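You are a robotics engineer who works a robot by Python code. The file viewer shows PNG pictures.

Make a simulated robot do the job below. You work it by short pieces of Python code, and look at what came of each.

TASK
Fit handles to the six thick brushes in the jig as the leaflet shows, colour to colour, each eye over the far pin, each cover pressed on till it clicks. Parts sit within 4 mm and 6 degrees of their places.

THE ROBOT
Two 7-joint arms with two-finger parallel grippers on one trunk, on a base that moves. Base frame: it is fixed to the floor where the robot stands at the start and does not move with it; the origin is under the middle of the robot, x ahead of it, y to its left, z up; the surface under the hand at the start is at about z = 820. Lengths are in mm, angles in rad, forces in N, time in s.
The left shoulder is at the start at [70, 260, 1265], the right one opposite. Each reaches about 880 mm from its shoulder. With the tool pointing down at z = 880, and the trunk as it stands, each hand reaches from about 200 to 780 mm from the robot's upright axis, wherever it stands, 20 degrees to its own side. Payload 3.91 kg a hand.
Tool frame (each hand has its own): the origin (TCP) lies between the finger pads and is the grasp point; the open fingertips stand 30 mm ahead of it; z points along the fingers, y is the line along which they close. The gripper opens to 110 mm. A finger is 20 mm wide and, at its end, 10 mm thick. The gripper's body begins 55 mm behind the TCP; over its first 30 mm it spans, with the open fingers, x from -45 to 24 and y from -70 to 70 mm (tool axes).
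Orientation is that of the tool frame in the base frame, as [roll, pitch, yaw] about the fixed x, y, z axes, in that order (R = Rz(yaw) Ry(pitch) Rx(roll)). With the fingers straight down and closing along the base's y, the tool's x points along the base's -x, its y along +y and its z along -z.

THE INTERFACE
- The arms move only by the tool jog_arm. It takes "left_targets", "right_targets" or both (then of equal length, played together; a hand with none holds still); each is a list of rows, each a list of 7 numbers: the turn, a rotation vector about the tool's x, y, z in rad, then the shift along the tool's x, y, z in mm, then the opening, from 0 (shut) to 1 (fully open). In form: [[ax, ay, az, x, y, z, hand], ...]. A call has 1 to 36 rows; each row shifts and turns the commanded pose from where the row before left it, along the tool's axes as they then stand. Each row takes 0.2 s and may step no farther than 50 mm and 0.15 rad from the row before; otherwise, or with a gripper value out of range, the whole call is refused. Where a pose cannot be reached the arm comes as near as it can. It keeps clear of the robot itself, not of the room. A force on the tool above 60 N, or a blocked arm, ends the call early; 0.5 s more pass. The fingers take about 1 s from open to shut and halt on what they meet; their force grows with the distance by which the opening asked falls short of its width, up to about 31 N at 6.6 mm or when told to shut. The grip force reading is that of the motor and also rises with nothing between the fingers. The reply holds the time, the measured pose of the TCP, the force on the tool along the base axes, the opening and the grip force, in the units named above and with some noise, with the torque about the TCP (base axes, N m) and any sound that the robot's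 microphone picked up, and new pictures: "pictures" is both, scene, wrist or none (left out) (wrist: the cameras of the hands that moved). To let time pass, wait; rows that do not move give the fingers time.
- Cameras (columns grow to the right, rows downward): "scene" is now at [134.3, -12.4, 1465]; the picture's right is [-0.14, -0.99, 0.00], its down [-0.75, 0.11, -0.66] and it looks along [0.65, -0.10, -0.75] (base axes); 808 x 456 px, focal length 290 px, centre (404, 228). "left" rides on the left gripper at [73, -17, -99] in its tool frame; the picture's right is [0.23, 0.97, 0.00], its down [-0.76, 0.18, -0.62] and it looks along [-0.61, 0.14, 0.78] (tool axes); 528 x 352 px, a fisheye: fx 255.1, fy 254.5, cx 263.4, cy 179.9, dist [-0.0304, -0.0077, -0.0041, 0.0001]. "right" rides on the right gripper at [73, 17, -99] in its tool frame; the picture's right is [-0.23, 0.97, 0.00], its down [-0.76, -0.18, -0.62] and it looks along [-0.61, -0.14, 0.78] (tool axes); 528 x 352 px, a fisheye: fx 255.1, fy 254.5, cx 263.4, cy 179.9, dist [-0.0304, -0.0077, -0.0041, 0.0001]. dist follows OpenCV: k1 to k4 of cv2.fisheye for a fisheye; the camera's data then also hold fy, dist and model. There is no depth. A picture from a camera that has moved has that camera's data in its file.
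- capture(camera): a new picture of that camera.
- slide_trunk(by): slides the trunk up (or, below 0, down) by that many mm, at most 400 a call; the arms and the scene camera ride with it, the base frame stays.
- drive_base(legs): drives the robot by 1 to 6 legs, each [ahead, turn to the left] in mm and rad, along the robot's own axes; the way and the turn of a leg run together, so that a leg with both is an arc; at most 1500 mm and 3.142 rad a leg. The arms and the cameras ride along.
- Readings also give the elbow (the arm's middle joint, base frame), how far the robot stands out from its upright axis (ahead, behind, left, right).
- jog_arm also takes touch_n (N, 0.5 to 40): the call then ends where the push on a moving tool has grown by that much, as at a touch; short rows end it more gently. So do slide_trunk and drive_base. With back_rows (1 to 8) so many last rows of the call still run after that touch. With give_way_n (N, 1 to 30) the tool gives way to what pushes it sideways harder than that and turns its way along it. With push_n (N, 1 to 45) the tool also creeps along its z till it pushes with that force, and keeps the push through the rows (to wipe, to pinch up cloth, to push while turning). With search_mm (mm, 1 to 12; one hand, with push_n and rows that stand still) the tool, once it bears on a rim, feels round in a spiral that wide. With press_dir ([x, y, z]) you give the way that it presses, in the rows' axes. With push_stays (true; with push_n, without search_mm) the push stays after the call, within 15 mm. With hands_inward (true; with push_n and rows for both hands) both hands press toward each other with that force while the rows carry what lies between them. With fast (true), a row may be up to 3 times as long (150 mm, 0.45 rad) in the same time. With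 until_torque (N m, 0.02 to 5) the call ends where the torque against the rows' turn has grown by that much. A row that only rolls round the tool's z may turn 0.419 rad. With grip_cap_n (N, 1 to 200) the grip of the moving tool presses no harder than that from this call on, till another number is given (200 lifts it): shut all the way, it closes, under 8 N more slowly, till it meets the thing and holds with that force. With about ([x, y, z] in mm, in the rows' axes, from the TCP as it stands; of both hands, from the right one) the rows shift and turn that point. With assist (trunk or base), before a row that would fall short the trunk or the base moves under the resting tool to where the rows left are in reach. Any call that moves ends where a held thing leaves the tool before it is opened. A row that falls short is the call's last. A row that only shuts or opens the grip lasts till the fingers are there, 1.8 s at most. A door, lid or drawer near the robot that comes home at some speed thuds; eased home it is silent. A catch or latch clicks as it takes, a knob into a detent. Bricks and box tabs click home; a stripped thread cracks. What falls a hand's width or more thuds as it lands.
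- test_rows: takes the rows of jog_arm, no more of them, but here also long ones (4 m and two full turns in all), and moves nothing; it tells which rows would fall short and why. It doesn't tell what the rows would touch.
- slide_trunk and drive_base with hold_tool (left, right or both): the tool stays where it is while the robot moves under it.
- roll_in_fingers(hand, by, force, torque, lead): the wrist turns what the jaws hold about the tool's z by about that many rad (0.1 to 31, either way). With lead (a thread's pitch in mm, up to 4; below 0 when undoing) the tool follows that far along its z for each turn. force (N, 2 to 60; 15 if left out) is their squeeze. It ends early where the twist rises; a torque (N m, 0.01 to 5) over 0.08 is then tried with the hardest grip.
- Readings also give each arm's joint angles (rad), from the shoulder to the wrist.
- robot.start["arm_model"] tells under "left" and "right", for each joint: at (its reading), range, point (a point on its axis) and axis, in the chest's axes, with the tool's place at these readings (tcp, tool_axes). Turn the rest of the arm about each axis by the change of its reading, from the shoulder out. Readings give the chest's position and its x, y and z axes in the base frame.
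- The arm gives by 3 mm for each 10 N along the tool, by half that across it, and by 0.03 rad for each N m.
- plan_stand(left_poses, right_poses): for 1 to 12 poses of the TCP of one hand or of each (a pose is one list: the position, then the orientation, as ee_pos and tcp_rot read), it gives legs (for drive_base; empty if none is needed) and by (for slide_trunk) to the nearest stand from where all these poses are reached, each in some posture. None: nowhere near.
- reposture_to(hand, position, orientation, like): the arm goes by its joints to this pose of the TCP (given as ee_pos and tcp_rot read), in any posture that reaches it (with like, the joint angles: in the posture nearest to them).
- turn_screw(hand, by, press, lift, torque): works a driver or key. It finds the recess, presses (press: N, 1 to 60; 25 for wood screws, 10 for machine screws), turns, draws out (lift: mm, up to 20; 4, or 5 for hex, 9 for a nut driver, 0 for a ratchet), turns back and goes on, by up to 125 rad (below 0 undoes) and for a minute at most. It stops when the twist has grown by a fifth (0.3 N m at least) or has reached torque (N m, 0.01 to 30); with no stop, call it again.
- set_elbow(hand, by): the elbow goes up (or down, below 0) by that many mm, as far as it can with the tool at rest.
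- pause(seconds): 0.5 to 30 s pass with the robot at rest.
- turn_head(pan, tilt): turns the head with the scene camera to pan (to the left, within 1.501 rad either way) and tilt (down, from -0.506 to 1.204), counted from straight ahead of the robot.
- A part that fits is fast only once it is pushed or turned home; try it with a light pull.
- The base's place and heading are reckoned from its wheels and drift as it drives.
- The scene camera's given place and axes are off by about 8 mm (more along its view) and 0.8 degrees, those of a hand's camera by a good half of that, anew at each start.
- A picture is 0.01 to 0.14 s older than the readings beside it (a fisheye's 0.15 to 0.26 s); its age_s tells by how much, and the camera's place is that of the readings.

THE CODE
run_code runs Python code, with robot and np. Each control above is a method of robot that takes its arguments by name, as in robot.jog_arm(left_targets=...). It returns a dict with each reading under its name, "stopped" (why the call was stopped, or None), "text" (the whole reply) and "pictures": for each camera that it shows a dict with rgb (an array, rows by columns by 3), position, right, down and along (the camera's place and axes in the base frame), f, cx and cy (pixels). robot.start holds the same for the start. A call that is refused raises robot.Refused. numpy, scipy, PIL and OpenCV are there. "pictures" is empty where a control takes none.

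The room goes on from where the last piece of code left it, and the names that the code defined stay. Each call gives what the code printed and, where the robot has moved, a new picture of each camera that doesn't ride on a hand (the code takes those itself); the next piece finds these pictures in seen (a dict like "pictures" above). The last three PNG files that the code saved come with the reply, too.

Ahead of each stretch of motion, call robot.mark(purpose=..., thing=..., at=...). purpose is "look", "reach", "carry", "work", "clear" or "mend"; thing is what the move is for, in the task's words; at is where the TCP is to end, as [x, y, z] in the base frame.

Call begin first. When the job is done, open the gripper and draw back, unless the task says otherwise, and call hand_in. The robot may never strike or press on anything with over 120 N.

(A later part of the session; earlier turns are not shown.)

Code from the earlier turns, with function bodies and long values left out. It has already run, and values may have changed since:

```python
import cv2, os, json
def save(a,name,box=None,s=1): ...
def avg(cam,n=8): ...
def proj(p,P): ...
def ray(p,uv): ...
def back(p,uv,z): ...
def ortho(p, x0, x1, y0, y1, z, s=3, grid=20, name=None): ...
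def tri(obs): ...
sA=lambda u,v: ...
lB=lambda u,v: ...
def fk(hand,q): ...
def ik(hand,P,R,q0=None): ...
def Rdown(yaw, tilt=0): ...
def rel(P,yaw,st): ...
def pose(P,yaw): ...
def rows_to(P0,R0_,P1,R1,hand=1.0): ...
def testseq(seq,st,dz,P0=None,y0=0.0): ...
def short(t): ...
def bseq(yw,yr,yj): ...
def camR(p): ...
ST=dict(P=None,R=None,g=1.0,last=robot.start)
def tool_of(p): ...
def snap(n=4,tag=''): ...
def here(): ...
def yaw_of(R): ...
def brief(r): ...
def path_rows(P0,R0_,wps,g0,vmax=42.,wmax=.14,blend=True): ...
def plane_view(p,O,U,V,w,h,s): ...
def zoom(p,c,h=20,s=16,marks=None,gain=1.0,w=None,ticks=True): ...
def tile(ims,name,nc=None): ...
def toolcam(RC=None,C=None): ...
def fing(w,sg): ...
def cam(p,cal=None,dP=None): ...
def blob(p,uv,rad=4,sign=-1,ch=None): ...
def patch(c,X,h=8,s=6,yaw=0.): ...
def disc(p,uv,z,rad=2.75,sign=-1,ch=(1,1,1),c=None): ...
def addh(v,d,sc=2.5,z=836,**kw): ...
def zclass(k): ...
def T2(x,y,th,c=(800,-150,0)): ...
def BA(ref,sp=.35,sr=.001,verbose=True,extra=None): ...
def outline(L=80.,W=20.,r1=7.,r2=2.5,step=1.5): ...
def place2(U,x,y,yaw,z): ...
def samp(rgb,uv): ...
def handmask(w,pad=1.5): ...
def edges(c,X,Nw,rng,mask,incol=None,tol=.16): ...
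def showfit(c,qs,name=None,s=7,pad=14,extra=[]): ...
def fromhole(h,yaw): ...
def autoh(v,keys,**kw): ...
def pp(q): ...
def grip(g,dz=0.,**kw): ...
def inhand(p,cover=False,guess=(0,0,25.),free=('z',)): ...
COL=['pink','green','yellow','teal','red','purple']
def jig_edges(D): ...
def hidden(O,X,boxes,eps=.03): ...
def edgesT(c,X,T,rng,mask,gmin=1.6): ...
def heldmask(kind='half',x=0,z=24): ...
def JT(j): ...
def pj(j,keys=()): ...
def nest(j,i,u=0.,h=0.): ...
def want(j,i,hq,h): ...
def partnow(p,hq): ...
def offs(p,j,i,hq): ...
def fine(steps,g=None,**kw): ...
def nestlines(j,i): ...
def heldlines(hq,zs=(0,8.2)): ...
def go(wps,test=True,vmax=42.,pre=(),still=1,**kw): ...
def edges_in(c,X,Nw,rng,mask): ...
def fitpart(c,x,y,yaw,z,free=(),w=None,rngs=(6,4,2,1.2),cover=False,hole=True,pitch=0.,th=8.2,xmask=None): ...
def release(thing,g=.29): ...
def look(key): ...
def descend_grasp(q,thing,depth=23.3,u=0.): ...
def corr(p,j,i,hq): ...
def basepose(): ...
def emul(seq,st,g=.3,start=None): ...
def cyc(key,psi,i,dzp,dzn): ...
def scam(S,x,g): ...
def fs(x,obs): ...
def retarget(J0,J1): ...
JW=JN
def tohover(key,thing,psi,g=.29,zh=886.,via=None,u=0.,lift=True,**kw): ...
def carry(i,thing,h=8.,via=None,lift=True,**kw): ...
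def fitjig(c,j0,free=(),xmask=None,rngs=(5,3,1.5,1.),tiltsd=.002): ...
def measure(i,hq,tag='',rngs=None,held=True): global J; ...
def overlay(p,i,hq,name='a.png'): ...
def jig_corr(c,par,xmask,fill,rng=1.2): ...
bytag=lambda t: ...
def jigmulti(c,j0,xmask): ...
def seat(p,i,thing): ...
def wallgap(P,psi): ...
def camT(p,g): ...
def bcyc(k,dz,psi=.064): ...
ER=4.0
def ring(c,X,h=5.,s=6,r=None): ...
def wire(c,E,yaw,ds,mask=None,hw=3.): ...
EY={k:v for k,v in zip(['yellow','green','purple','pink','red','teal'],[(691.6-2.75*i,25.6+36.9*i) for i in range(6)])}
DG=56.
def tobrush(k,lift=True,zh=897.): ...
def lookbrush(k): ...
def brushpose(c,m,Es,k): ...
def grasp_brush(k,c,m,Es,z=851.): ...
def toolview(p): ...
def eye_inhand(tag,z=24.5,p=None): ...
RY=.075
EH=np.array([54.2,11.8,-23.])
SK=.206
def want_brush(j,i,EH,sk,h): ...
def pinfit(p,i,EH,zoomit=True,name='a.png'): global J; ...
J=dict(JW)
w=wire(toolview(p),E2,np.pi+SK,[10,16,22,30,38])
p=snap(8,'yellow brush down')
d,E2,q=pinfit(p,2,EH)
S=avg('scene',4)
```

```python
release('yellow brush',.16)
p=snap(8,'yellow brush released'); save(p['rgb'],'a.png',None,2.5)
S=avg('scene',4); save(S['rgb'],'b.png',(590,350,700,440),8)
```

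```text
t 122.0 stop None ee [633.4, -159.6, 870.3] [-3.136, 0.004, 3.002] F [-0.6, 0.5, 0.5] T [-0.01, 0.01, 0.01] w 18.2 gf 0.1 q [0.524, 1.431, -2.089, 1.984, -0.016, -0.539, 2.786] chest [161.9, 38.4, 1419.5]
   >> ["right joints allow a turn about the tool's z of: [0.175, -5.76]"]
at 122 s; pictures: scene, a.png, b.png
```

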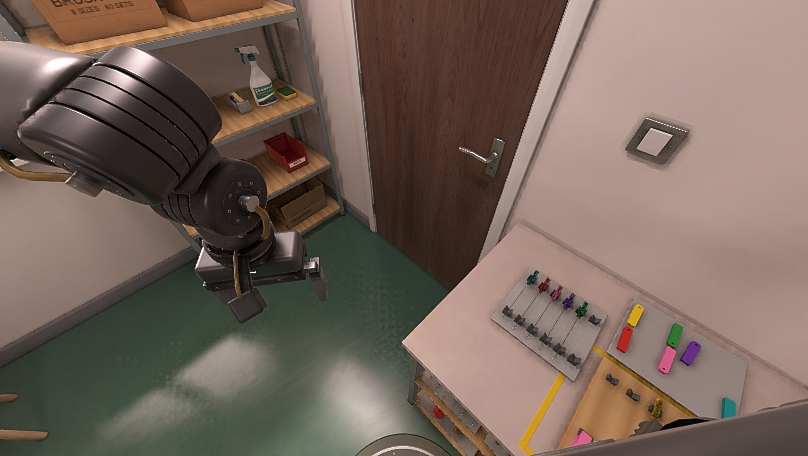

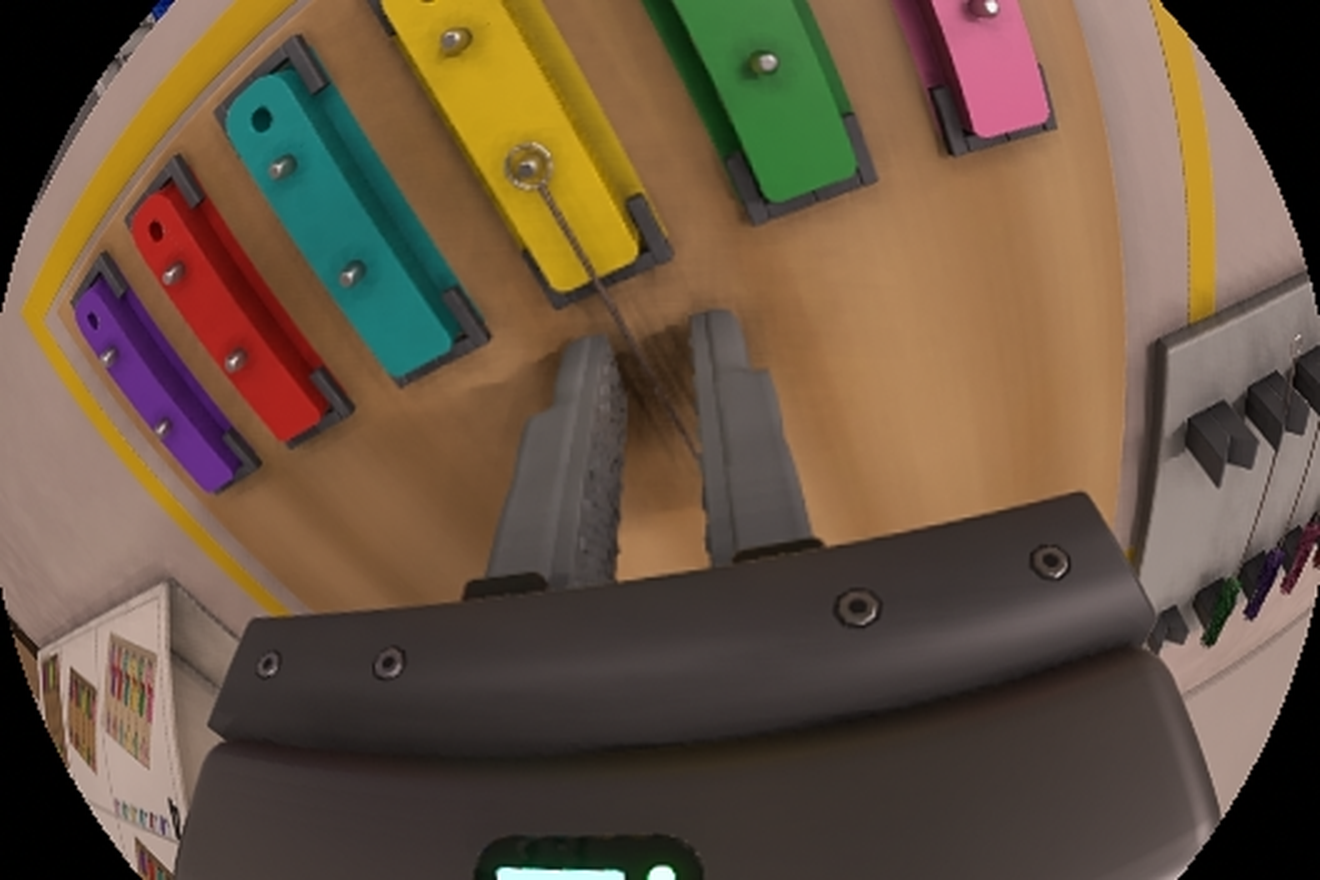

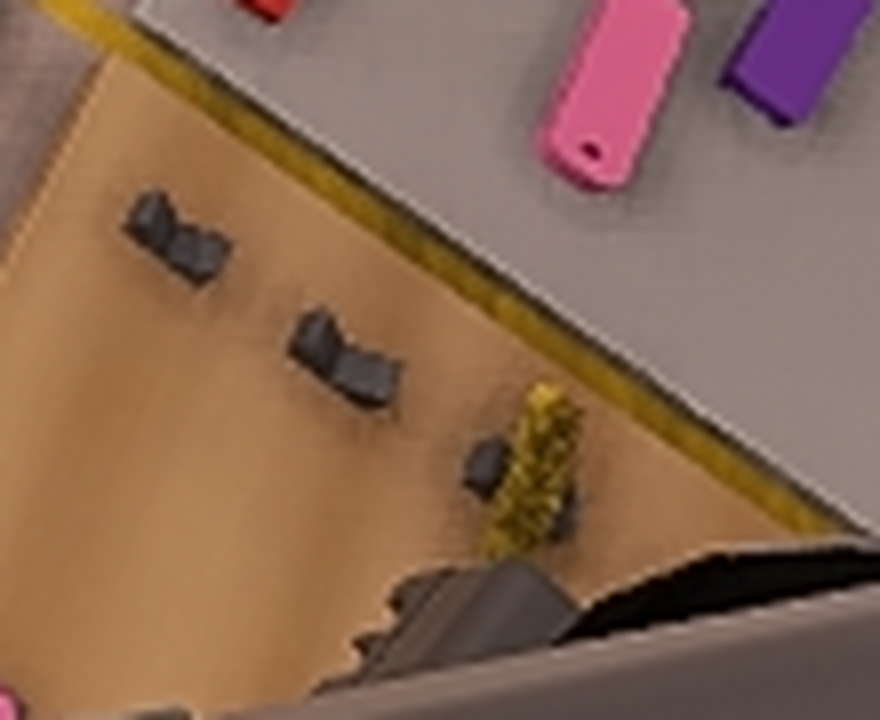

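```python
GW=.0045
def grasp_brush(k,c,m,Es,z=851.):
    E,yw,o=brushpose(c,m,Es,k); W=place2([[DG,o]],E[0],E[1],yw,z+24.5)[0]; P,R=here(); d=W-P; dyaw=yw-yaw_of(R); g=ST['g']
    assert np.hypot(*d[:2])<6 and abs(dyaw)<.04
    t=emul([(W,yw,0)],basepose()); assert t=='OK',t
    robot.mark(purpose='reach',thing=k+' brush',at=W.tolist())
    fine([(d[0]*.8,d[1]*.8,d[2]*.5,dyaw,g),(d[0]*.2,d[1]*.2,d[2]*.38,0,g),(0,0,d[2]*.12,0,g),(0,0,0,0,GW)])
    return eye_inhand('held brush '+k)
def lookbrush(k):
    p=snap(8,'hover brush '+k); c=cam(p); m=handmask(p['w'],2); Es={}
    for kk,(x,y) in EY.items():
        uv=proj(c,np.array([x,y,851.]))
        if 12<uv[1]<340 and np.hypot(*(uv-[263,180]))<245: Es[kk]=ring(c,np.array([x,y,851.]))
    for kk,(E,sc) in Es.items(): print('  ',kk,E.round(2),round(sc,2))
    return p,c,m,Es
del EY['yellow']
r=tobrush('green')
if r:
    p,c,m,Es=lookbrush('green'); assert Es['green'][1]>1.8
    p,EH=grasp_brush('green',c,m,Es)
    save(p['rgb'],'a.png',None,2.5); save(zoom(p,(250,95),55,9,[proj(toolview(p),EH)],1.3,40),'b.png')
```

```text
t 124.3 stop None ee [746.9, 65.8, 898.9] [3.138, 0.003, -3.066] F [0.8, -0.2, -1.3] T [-0.01, 0.01, -0.02] w 18.2 gf 0.2 q [0.953, 1.185, -1.759, 1.763, -0.838, -0.354, 2.958] chest [162.4, 39.1, 1421.2]
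   >> ["right joints allow a turn about the tool's z of: [0.0, -6.109]"]
   cam-derived [747.8  66.3 897.9] 0.0742 zaxis [ 0.0025  0.0039 -1.    ] rows 9
   green [691.35  63.   851.  ] 2.81
   purple [688.27  99.4  851.  ] 2.68
   pink [685.35 136.13 851.  ] 3.34
   red [682.43 172.7  851.  ] 3.11
wire [[12.0, -0.2, 34.75], [20.0, -0.2, 30.26], [45.0, -0.0, 32.99], [55.0, 0.1, 39.62], [65.0, 0.2, 59.14]] [ 0.0046 -0.1674]
t 126.8 stop None ee [745.5, 66.6, 876.2] [3.139, 0.002, -3.056] F [0.7, 0.0, 0.0] T [-0.01, 0.0, -0.03] w 0.4 gf 14.1 q [0.908, 1.147, -1.763, 1.698, -0.784, -0.351, 2.92] chest [162.5, 39.4, 1421.1]
   >> ["right joints allow a turn about the tool's z of: [0.0, -6.109]"]
eye in hand [ 55.5   -0.83 -24.5 ] 2.93 wire offsets [[10.0, -0.3, 40.08], [16.0, -0.3, 39.21], [22.0, -0.2, 27.99], [40.0, 1.6, 20.86]]
at 127 s; pictures: scene, a.png, b.png
```

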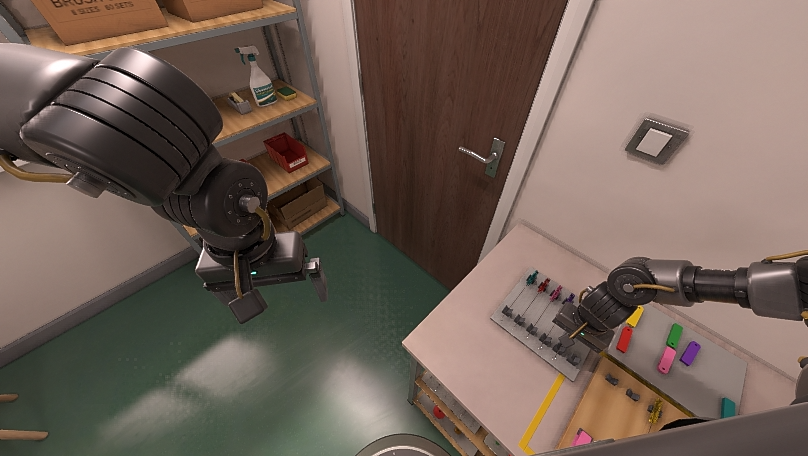

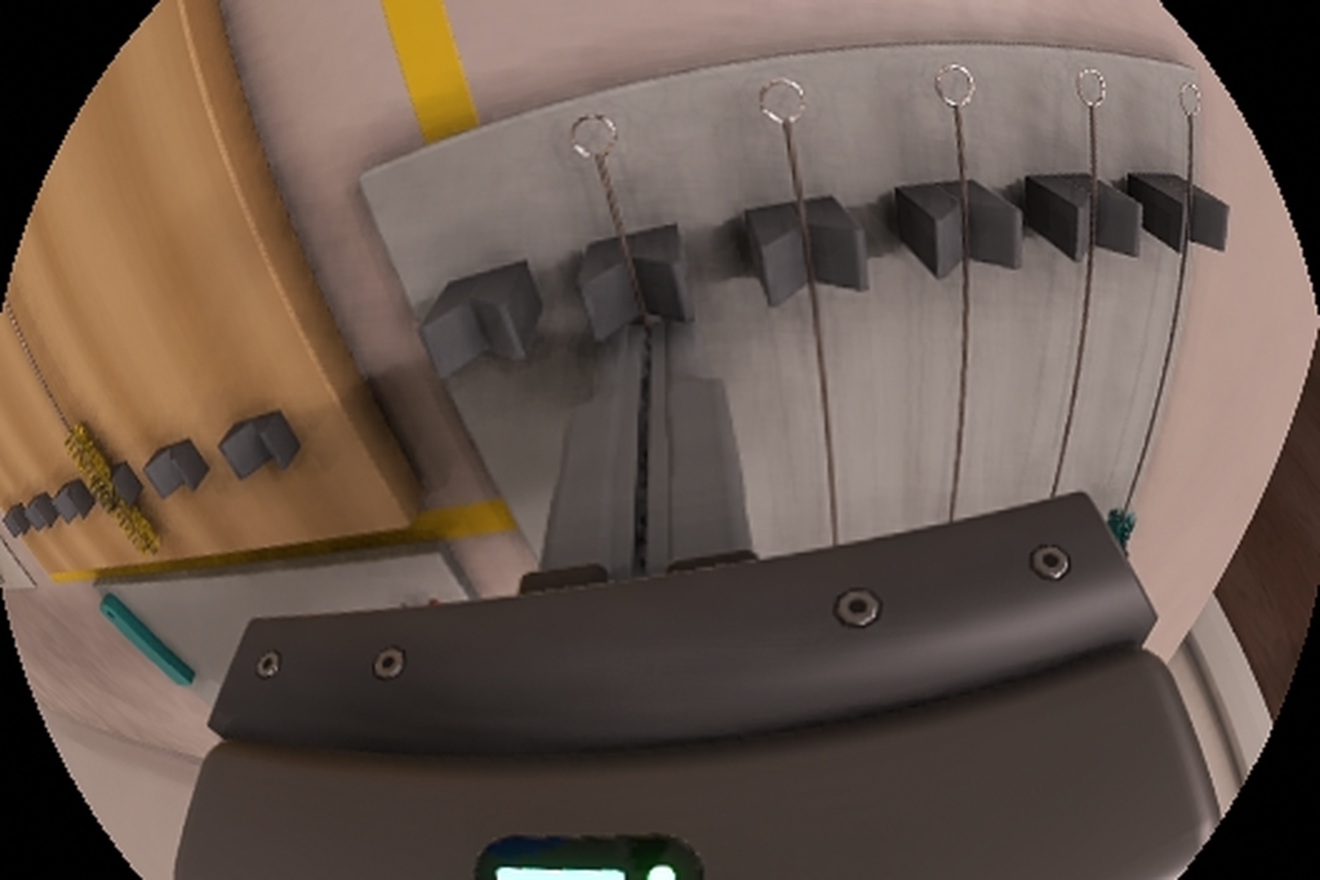

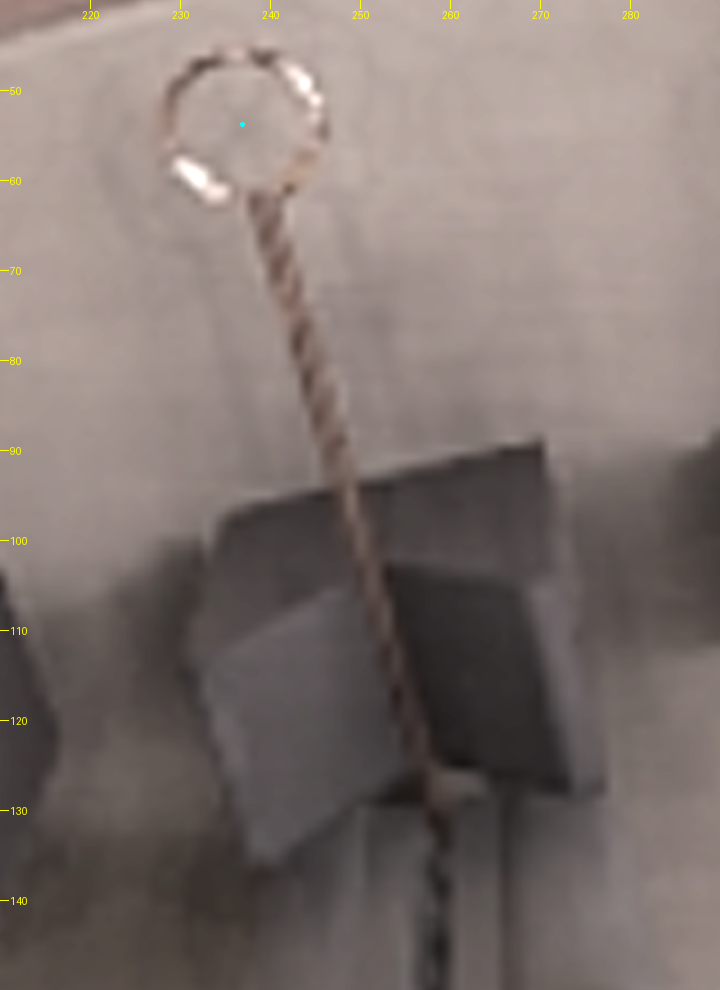

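```python
def brush_inhand(p,z=24.5,guess=None):
    tv=toolview(p); E,sc=ring(tv,np.array([DG,0,-z]) if guess is None else guess,h=14 if guess is None else 3)
    sk0=np.arctan2(E[1],E[0]); w=wire(tv,E,np.pi+sk0,[10,15,20,25,30,36]); a=np.polyfit(w[:,0],w[:,1],1)
    print('eye',E.round(2),round(sc,1),'skew',round(sk0,3),'wire',w[:,1].round(1),a.round(3)); return E,sk0
P,R=here(); robot.mark(purpose='carry',thing='green brush',at=(P+[0,-5,30]).tolist())
r=go([(P+[0,0,20],ST['yaw'],GW),(P+[-4,-6,30],ST['yaw'],GW)],vmax=18,still=0)
p=snap(6,'lifted green'); EH,SK=brush_inhand(p)
save(p['rgb'],'a.png',None,2.5); save(zoom(p,(250,95),55,9,[proj(toolview(p),EH)],1.3,40),'b.png')
```

```text
t 127.9 stop None ee [740.8, 60.4, 906.5] [-3.14, -0.001, -3.058] F [0.2, 0.6, 0.5] T [0.02, -0.02, 0.01] w 0.4 gf 14.4 q [0.979, 1.206, -1.782, 1.805, -0.85, -0.36, 2.972] chest [162.3, 37.7, 1419.8]
   >> ["right joints allow a turn about the tool's z of: [0.0, -6.109]"]
   cam-derived [743.3  60.4 905.9] 0.0834 zaxis [-0.0042 -0.0015 -1.    ] rows 3
eye [ 55.5   -0.83 -24.5 ] 3.0 skew -0.015 wire [-0.1 -0.   0.1 -1.6 -1.8  0.3] [-0.026  0.067]
at 128 s; pictures: scene, a.png, b.png
```

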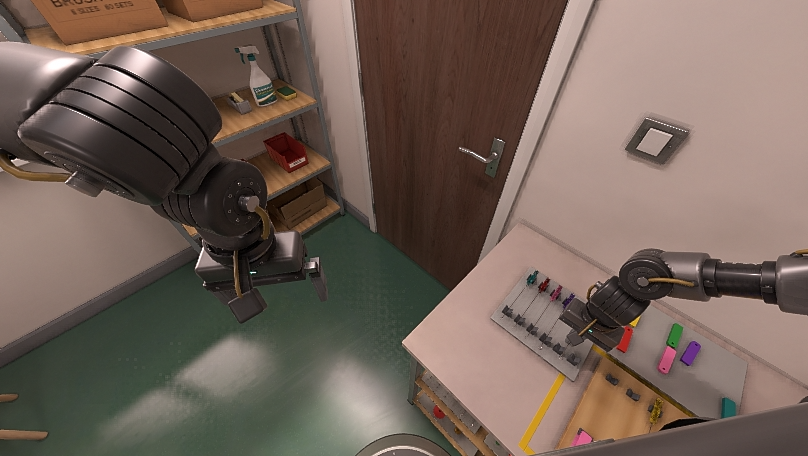

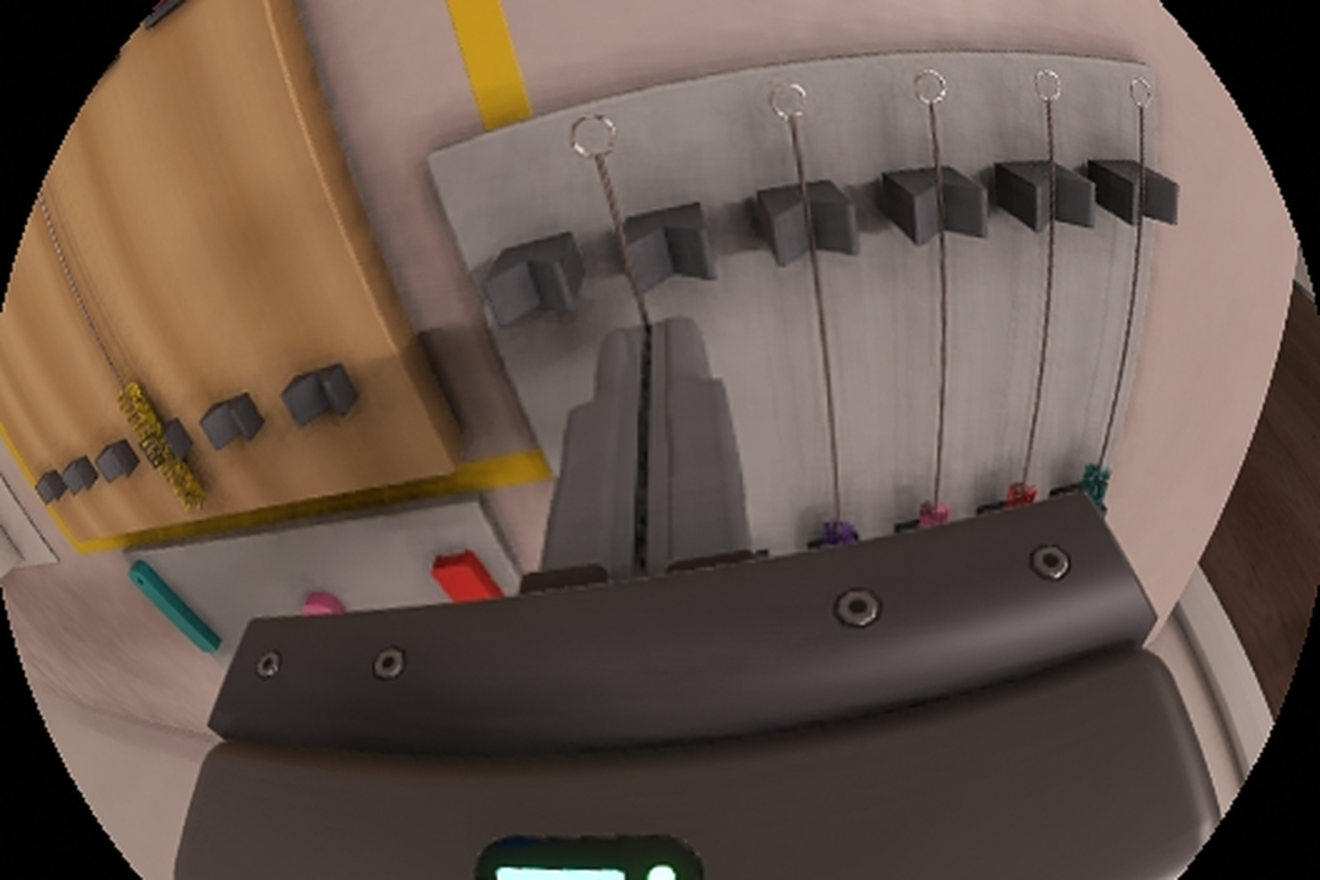

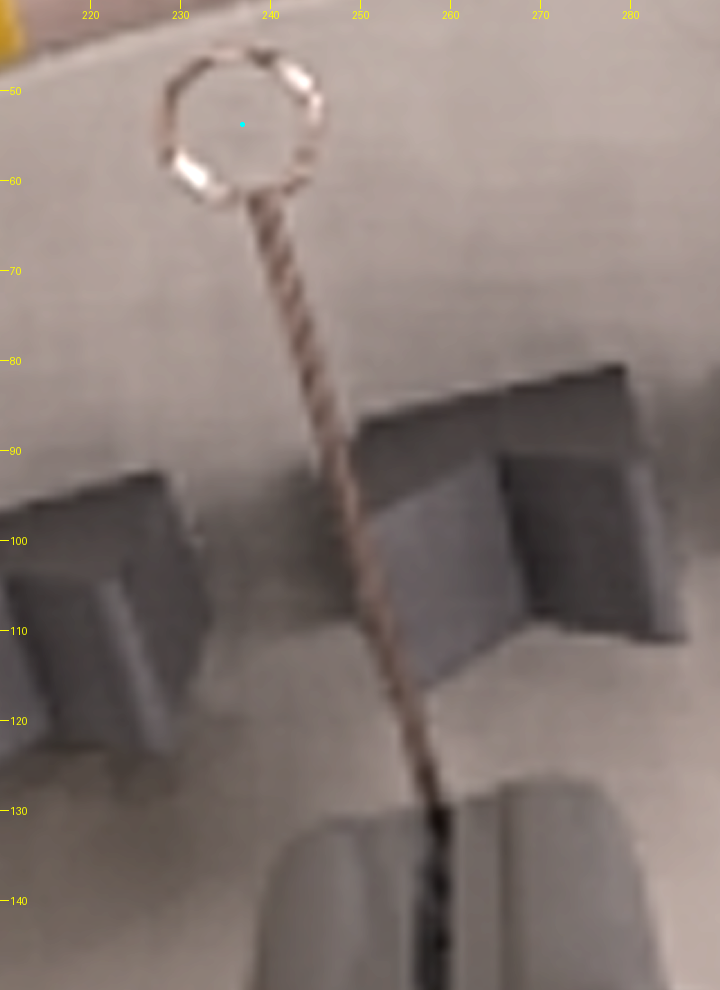

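```python
ER=4.2
def carry_brush(k,lift=True,h=10.):
    global J
    i=COL.index(k); W,psi=want_brush(JW,i,EH,SK,h); P,R=here(); y0=ST['yaw']; d=(W-P)*[1,1,0]; d/=np.linalg.norm(d)
    robot.mark(purpose='carry',thing=k+' brush',at=W.tolist())
    wp=([(P+[0,0,20],y0,GW),(P+d*15+[0,0,30],y0,GW)] if lift else [])+[(W-d*22+[0,0,19],psi,GW),(W+[0,0,8],psi,GW),(W,psi,GW)]
    r=go(wp,vmax=36)
    if not r: return None
    p=snap(8,k+' brush over pin'); J=dict(JW); return p
p=carry_brush('green',lift=False)
if p: d,E2,q=pinfit(p,1,EH)
```

```text
t 130.2 stop None ee [626.9, -111.8, 882.6] [3.14, 0.006, -3.066] F [0.3, 0.1, 0.4] T [-0.02, 0.0, 0.02] w 0.4 gf 13.8 q [0.6, 1.407, -2.025, 2.058, -0.18, -0.62, 2.672] chest [160.4, 38.6, 1420.8]
   >> ["right joints allow a turn about the tool's z of: [0.349, -5.585]"]
   cam-derived [ 628.8 -110.4  881.5] 0.0734 zaxis [ 0.0035  0.0026 -1.    ] rows 9
jig {'x': 567.24, 'y': -186.25, 'z': 839.06, 'yaw': 0.0643, 'rx': -0.0002, 'ry': 0.0004, 'n': 258.0, 'rms': 0.25, 'inl': 225.0} half off [-0.4  -0.03] -0.008 82 0.13 | eye [ 55.5   -0.67 -24.5 ] 3.6 eye-pin [-0.81  1.47  9.59]
at 130 s; pictures: scene, a.png
```

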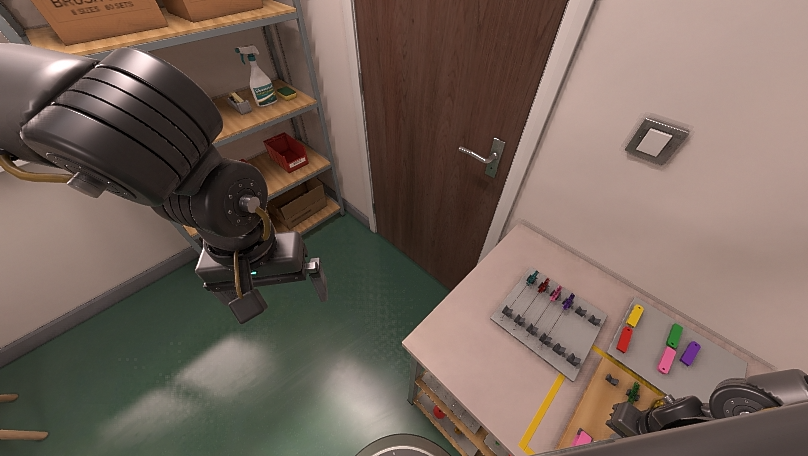

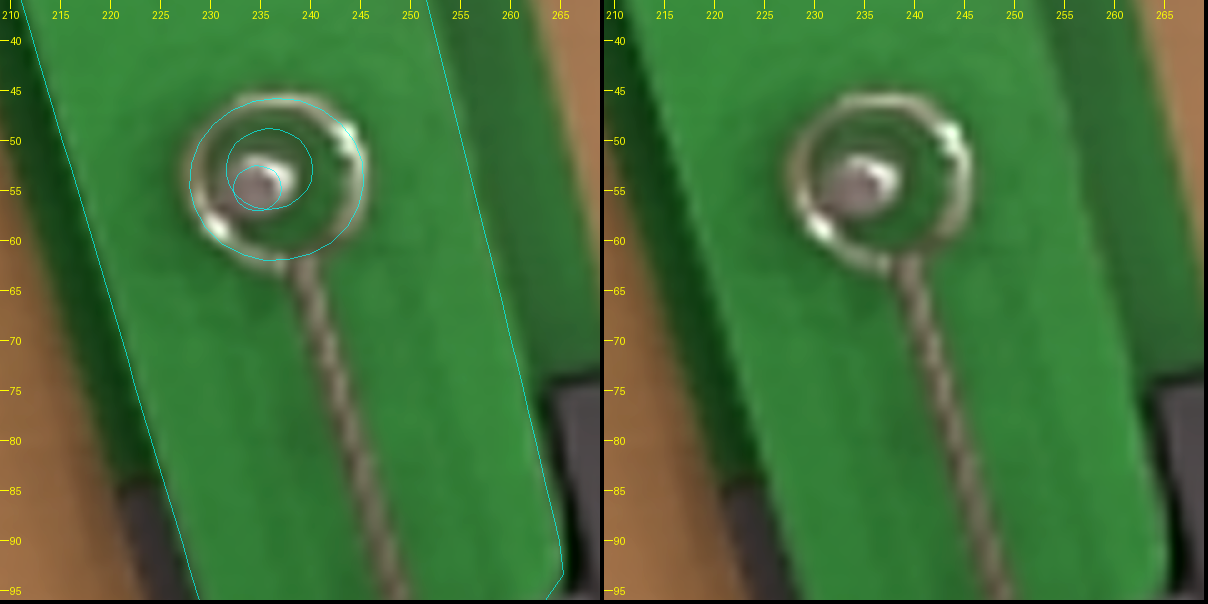

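```python
def lower_brush(k,d):
    i=COL.index(k); robot.mark(purpose='carry',thing=k+' brush',at=(here()[0]-d+[0,0,1]).tolist())
    d1=max(0,d[2]-7.8); d2=(d[2]-d1-.2)/3
    fine([(-d[0]*.9,-d[1]*.9,-d1,0)]+[(0,0,-d2,0)]*3,touch_n=3)
    p=snap(8,k+' brush down'); d,E2,q=pinfit(p,i,EH); return p,d
p,d=lower_brush('green',d)
```

```text
t 131.5 stop stopped in row 4 (right hand): the force on the tool changed by as much as was asked; the commanded pose now lies on the row's line, as far along as the tool got ee [629.8, -113.4, 877.1] [3.138, 0.006, -3.066] F [0.6, -0.3, 0.4] T [-0.02, 0.03, -0.01] w 0.4 gf 14.4 q [0.588, 1.398, -2.023, 2.042, -0.168, -0.613, 2.667] chest [160.5, 38.2, 1420.7]
   >> ["right joints allow a turn about the tool's z of: [0.349, -5.585]", "stopped in row 4 (right hand): the force on the tool changed by as much as was asked; the commanded pose now lies on the row's line, as far along as the tool got"]
jig {'x': 567.79, 'y': -187.13, 'z': 839.69, 'yaw': 0.0637, 'rx': 0.0015, 'ry': -0.0004, 'n': 254.0, 'rms': 0.23, 'inl': 218.0} half off [-0.39 -0.63] 0.001 81 0.16 | eye [ 55.33  -0.67 -24.5 ] 3.2 eye-pin [-0.77 -0.25  4.87]
at 131 s; pictures: scene, a.png
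```

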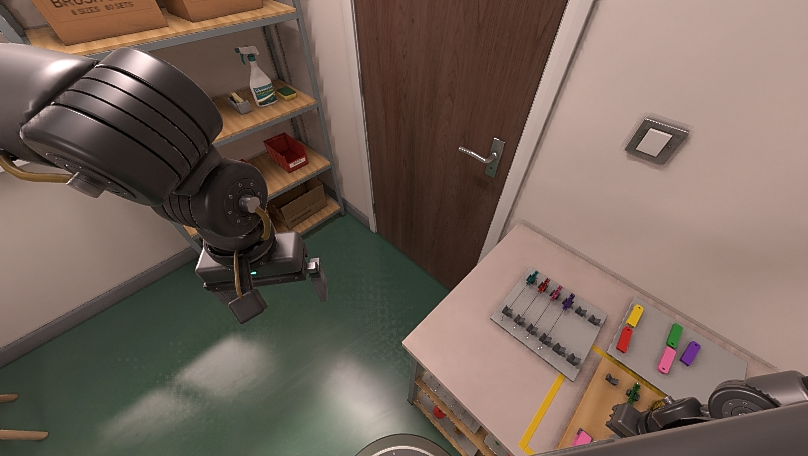

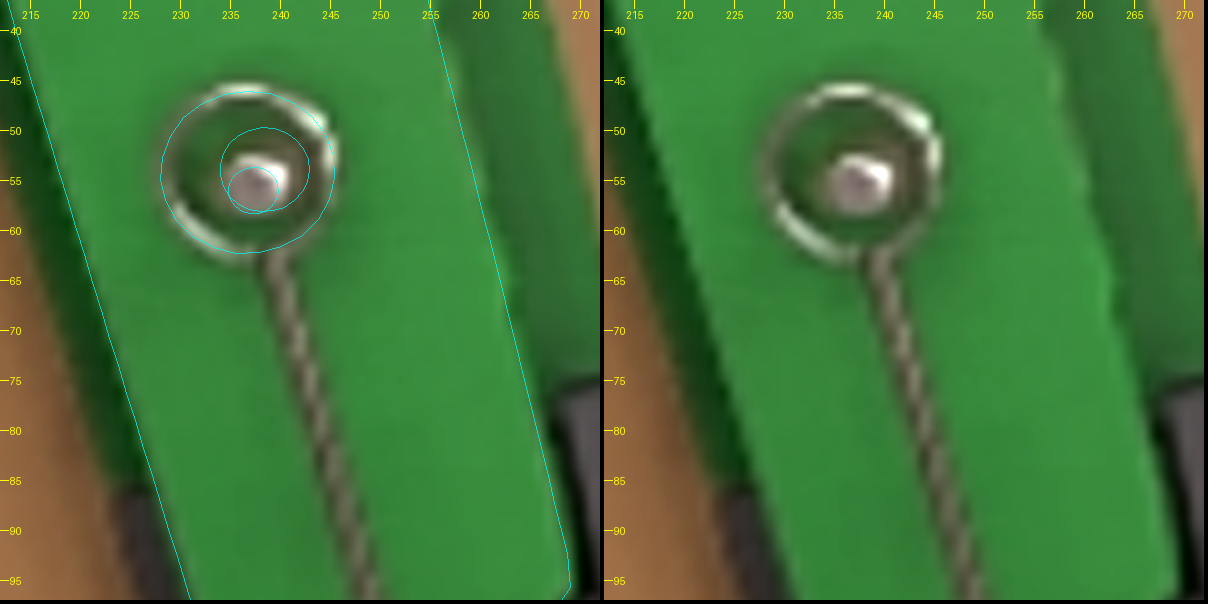

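```python
def rackdepth(p,keys):
    c=cam(p); Es=np.array([ring(c,np.r_[EY[k],851.],h=4)[0] for k in keys]); n=np.arange(len(keys))
    v=Es[:,:2]@[-np.sin(RY),np.cos(RY)]; pitch=np.polyfit(n,v,1)[0]; z=c['position'][2]-(c['position'][2]-851)*37/pitch
    return round(pitch,2),round(z,2),round(tool_of(p)[0][2]-z,2)
for tg,keys in (('hover brush yellow',['green','purple','pink','red']),('held brush yellow',['green','purple','pink']),('hover brush green',['green','purple','pink','red']),('held brush green',['green','purple','pink','red'])):
    print(tg,rackdepth(bytag(tg)[0],keys))
S=avg('scene',4); save(S['rgb'],'b.png',(590,350,700,440),8)
```

```text
hover brush yellow (np.float64(36.95), np.float64(850.8), np.float64(46.72))
held brush yellow (np.float64(36.57), np.float64(849.56), np.float64(25.3))
hover brush green (np.float64(36.69), np.float64(849.75), np.float64(48.19))
held brush green (np.float64(36.89), np.float64(850.62), np.float64(25.54))
at 131 s; pictures: b.png
```

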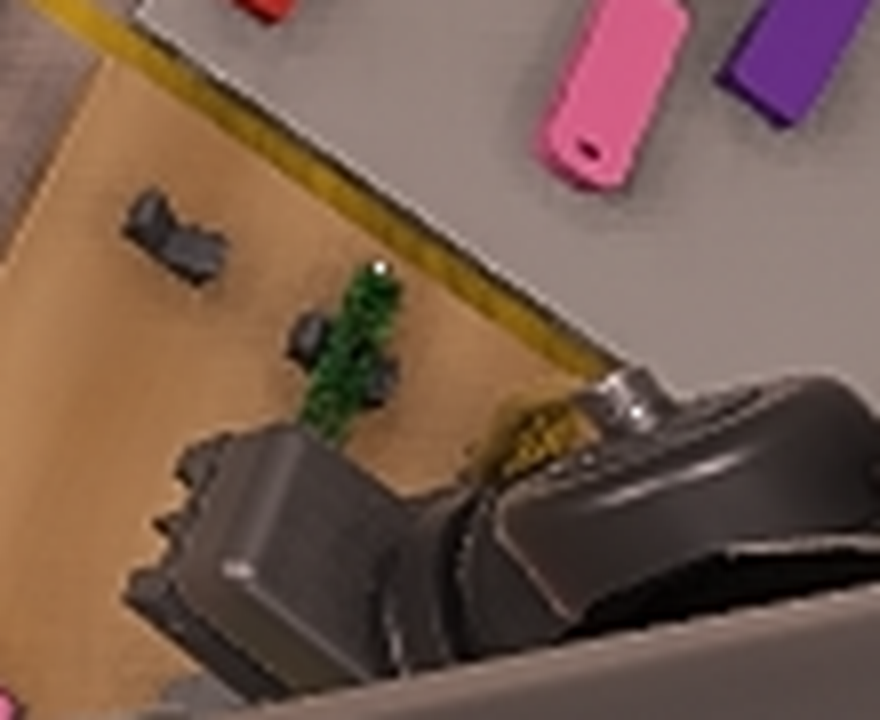

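```python
def settle_release(k,d):
    dz=float(np.clip(d[2]-3.,0,2.5)); 
    robot.mark(purpose='clear',thing=k+' brush',at=(here()[0]-[0,0,dz]).tolist())
    fine(([(-d[0]*.4,-d[1]*.4,-dz,0,GW)] if dz>.4 else [])+[(0,0,0,0,.16)])
    p=snap(6,k+' brush released'); S=avg('scene',3)
    tile([zoom(p,(240,70),42,7,[],1.15),zoom(S,(655,400),42,7,[],1.15,ticks=False)],'b.png',2); return p
p=settle_release('green',d)
```

```text
t 132.2 stop None ee [630.5, -113.9, 874.9] [3.14, 0.004, -3.068] F [0.0, -0.1, 0.2] T [-0.03, 0.02, -0.02] w 17.3 gf 0.0 q [0.588, 1.393, -2.023, 2.033, -0.169, -0.609, 2.67] chest [162.2, 37.8, 1421.1]
   >> ["right joints allow a turn about the tool's z of: [0.349, -5.76]"]
at 132 s; pictures: scene, b.png
```

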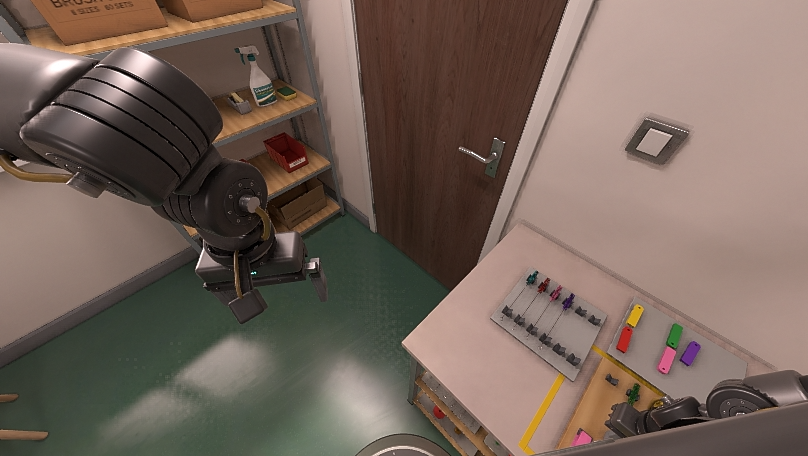

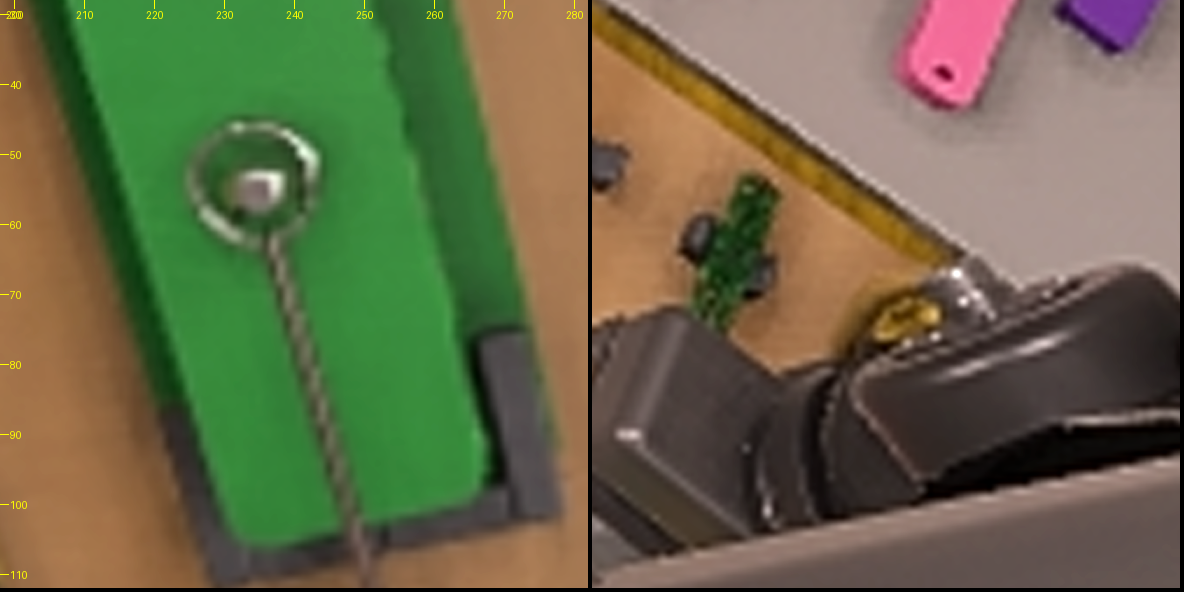

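```python
def fetch_brush(k):
    global EH,SK
    r=tobrush(k); assert r and not r['stopped']
    p,c,m,Es=lookbrush(k); assert Es[k][1]>1.8
    for kk,(E,sc) in Es.items():
        if sc>2: EY[kk]=tuple(E[:2])
    p,_=grasp_brush(k,c,m,Es,z=850.4); EH,SK=brush_inhand(p,z=25.)
    save(zoom(p,(250,95),55,6,[proj(toolview(p),EH)],1.3,60),'b.png')
    assert abs(SK)<.04 and abs(EH[0]-DG)<4
    del EY[k]
    p=carry_brush(k); assert p
    return (p,)+pinfit(p,COL.index(k),EH)
del EY['green']; JW.update(x=567.8,y=-186.5,z=839.3,yaw=.0635)
p,d,E2,q=fetch_brush('purple')
```

```text
t 134.4 stop None ee [741.1, 102.9, 896.6] [3.14, -0.001, -3.06] F [0.5, 0.3, 0.2] T [-0.03, 0.04, 0.0] w 17.3 gf 0.1 q [0.895, 1.101, -1.606, 1.709, -0.951, -0.368, 2.981] chest [163.0, 37.5, 1420.3]
   >> ["right joints allow a turn about the tool's z of: [0.0, -6.109]"]
   cam-derived [743.2 102.9 896.1] 0.0815 zaxis [ 0.0022  0.0012 -1.    ] rows 9
   purple [688.27  99.73 851.  ] 2.82
   pink [685.18 136.3  851.  ] 2.7
   red [682.27 172.87 851.  ] 3.0
   teal [679.3  209.43 851.  ] 2.92
wire [[12.0, -0.2, 35.73], [20.0, -0.2, 37.02], [45.0, 0.1, 24.36], [55.0, 0.2, 34.67], [65.0, 0.2, 62.95]] [ 0.0056 -0.1677]
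t 136.5 stop None ee [743.2, 105.0, 878.2] [3.141, 0.0, -3.067] F [0.3, 0.4, -0.1] T [-0.04, 0.02, 0.06] w 0.4 gf 20.6 q [0.859, 1.072, -1.607, 1.646, -0.906, -0.367, 2.95] chest [163.2, 37.8, 1420.3]
   >> ["right joints allow a turn about the tool's z of: [0.0, -6.109]"]
eye in hand [ 55.83  -0.5  -24.5 ] 2.49 wire offsets [[10.0, -0.1, 39.21], [16.0, -0.1, 36.97], [22.0, 0.1, 24.41], [40.0, 2.5, 18.16]]
eye [ 55.67  -0.5  -25.  ] 2.5 skew -0.009 wire [-0.1 -0.   0.1  0.3  2.  -3. ] [-0.051  1.039]
t 140.0 stop None ee [641.9, -301.2, 884.4] [-3.14, 0.0, -3.067] F [-0.5, 0.6, 0.3] T [-0.02, 0.02, 0.03] w 0.3 gf 20.4 q [0.075, 1.497, -2.03, 1.763, 0.396, -0.25, 2.428] chest [162.9, 37.9, 1420.3]
   >> ["right joints allow a turn about the tool's z of: [0.524, -5.411]"]
   cam-derived [ 643.3 -299.4  882.6] 0.0715 zaxis [-0.e+00  1.e-04 -1.e+00] rows 15
jig {'x': 568.43, 'y': -185.57, 'z': 837.94, 'yaw': 0.064, 'rx': -0.0016, 'ry': 0.0006, 'n': 152.0, 'rms': 0.2, 'inl': 139.0} half off [ 0.55 -0.55] 0.002 81 0.16 | eye [ 55.83  -1.   -25.  ] 3.4 eye-pin [-0.91  0.15 11.27]
at 140 s; pictures: scene, b.png, a.png
```

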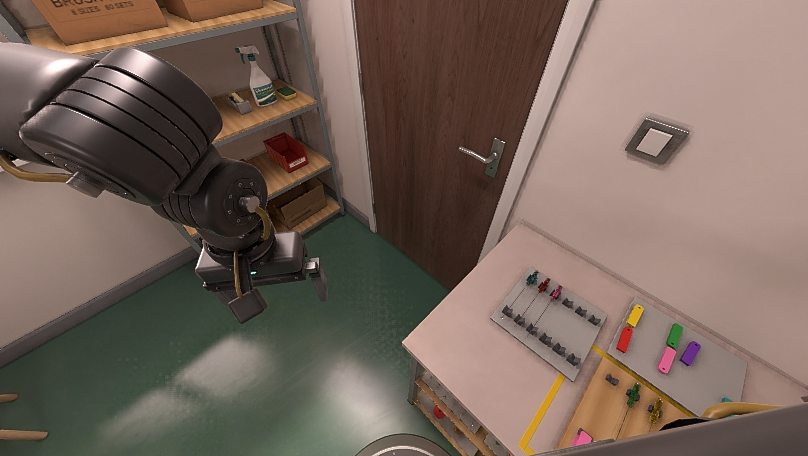

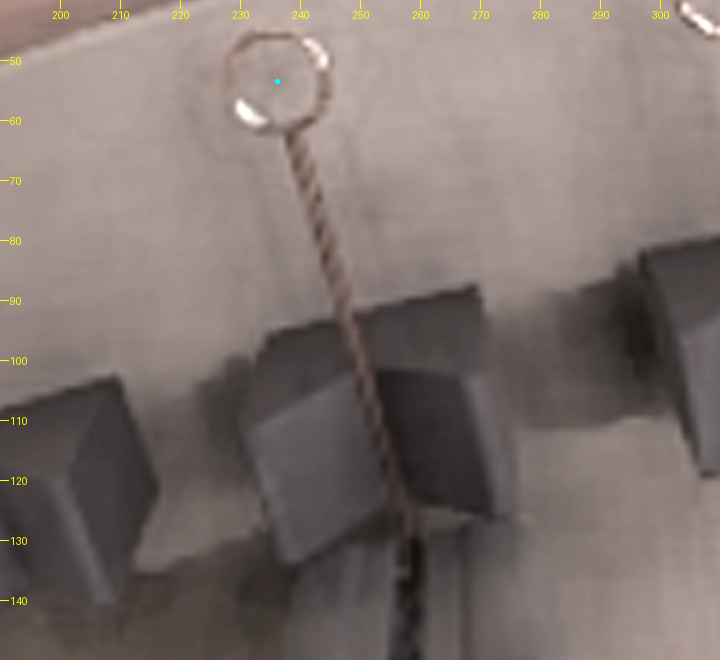

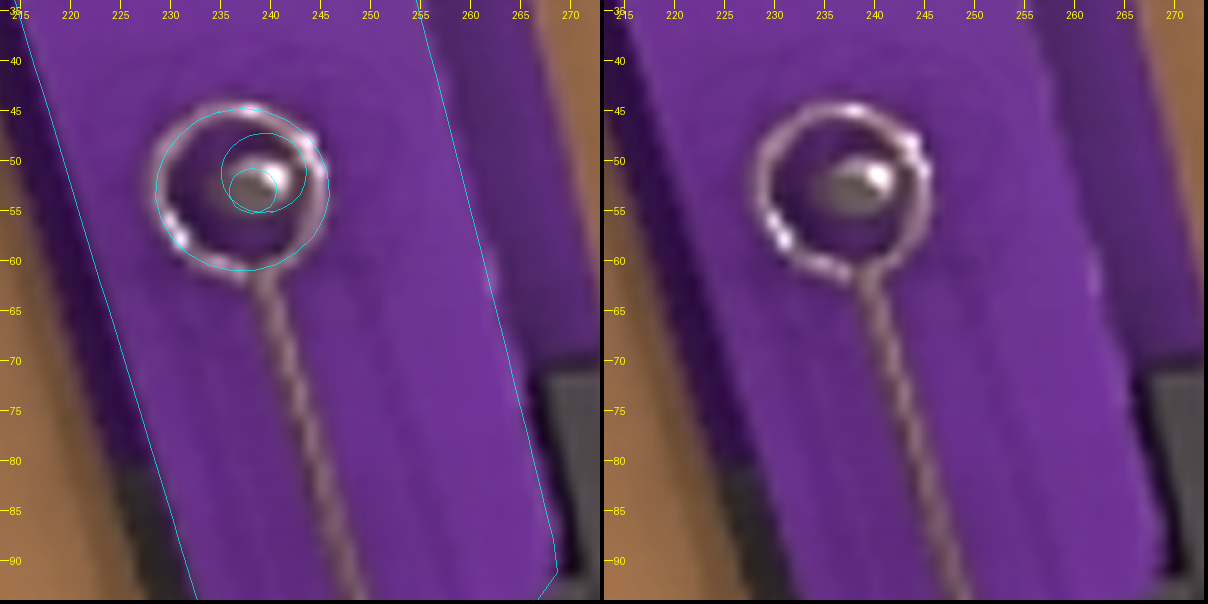

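```python
print(rackdepth(bytag('held brush purple')[0],['pink','red','teal']))
p,d=lower_brush('purple',d)
if np.hypot(*d[:2])<1.5 and d[2]<6: p=settle_release('purple',d-[0,0,1.5])
```

```text
(np.float64(36.85), np.float64(850.49), np.float64(25.95))
t 141.2 stop stopped in row 3 (right hand): the force on the tool changed by as much as was asked; the commanded pose now lies on the row's line, as far along as the tool got ee [642.7, -300.8, 880.6] [3.139, 0.001, -3.07] F [-1.0, 0.7, -0.3] T [0.01, 0.0, -0.01] w 0.3 gf 19.9 q [0.073, 1.489, -2.026, 1.749, 0.393, -0.246, 2.435] chest [163.2, 37.7, 1420.3]
   >> ["right joints allow a turn about the tool's z of: [0.524, -5.411]", "stopped in row 3 (right hand): the force on the tool changed by as much as was asked; the commanded pose now lies on the row's line, as far along as the tool got"]
jig {'x': 569.28, 'y': -185.36, 'z': 839.15, 'yaw': 0.0637, 'rx': -0.0003, 'ry': -0.0002, 'n': 146.0, 'rms': 0.2, 'inl': 135.0} half off [ 0.59 -0.58] 0.001 81 0.19 | eye [ 56.    -0.33 -25.  ] 1.0 eye-pin [-0.2  -0.32  6.87]
at 141 s; pictures: scene, a.png
```

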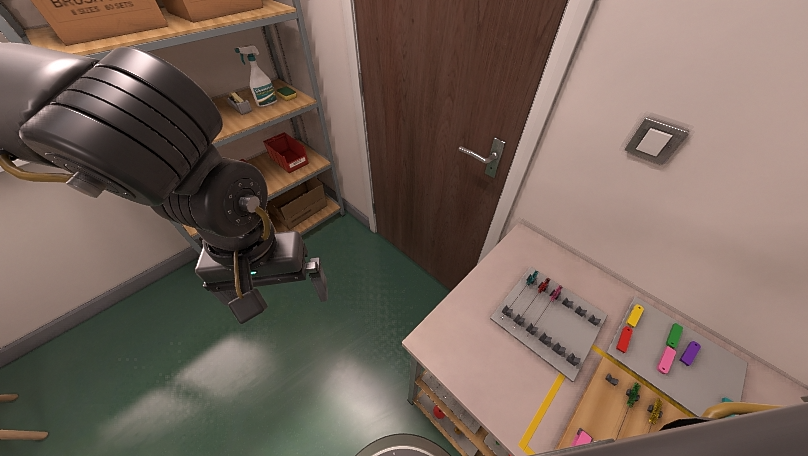

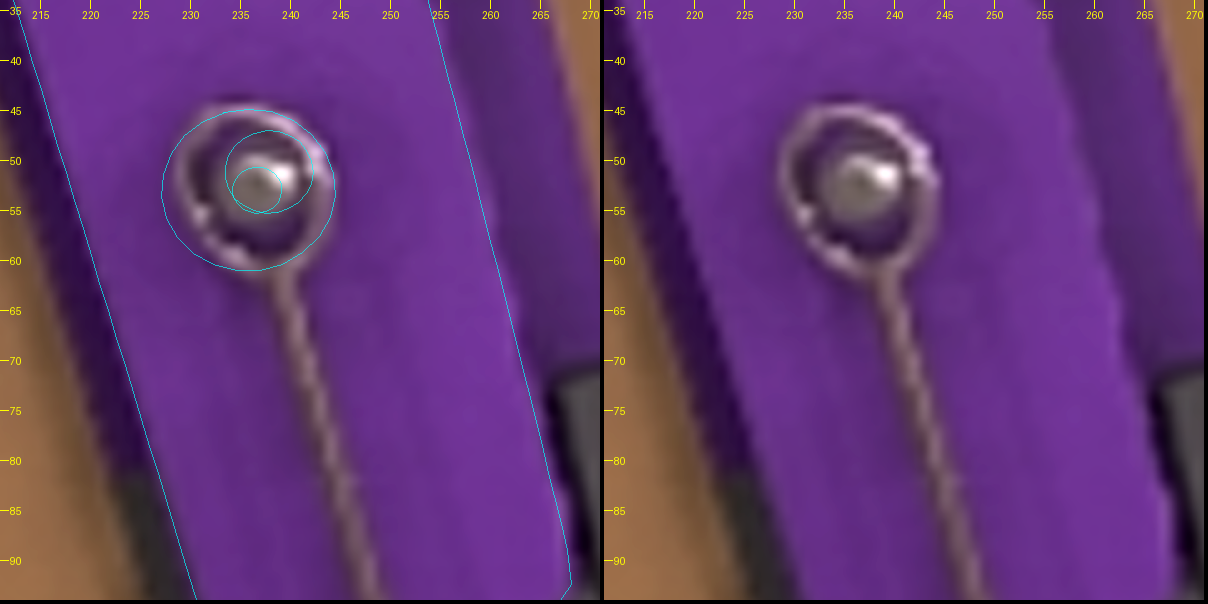

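```python
fine([(0,0,-1.2,0)]*3,touch_n=7)
p=snap(8,'purple brush down'); d,E2,q=pinfit(p,5,EH)
```

```text
t 142.7 stop stopped in row 3 (right hand): the force on the tool changed by as much as was asked; the commanded pose now lies on the row's line, as far along as the tool got ee [643.4, -301.1, 878.1] [3.14, 0.0, -3.069] F [-0.3, 1.4, 1.0] T [0.0, 0.0, -0.04] w 0.3 gf 20.7 q [0.073, 1.482, -2.025, 1.74, 0.393, -0.244, 2.438] chest [163.0, 37.8, 1420.2]
   >> ["right joints allow a turn about the tool's z of: [0.524, -5.411]", "stopped in row 3 (right hand): the force on the tool changed by as much as was asked; the commanded pose now lies on the row's line, as far along as the tool got"]
jig {'x': 567.96, 'y': -186.91, 'z': 840.36, 'yaw': 0.0624, 'rx': -0.0016, 'ry': 0.0005, 'n': 143.0, 'rms': 0.16, 'inl': 133.0} half off [ 0.58 -0.58] 0.002 79 0.12 | eye [ 56.17  -0.67 -25.  ] 2.8 eye-pin [0.15 0.12 4.66]
at 143 s; pictures: scene, a.png
```

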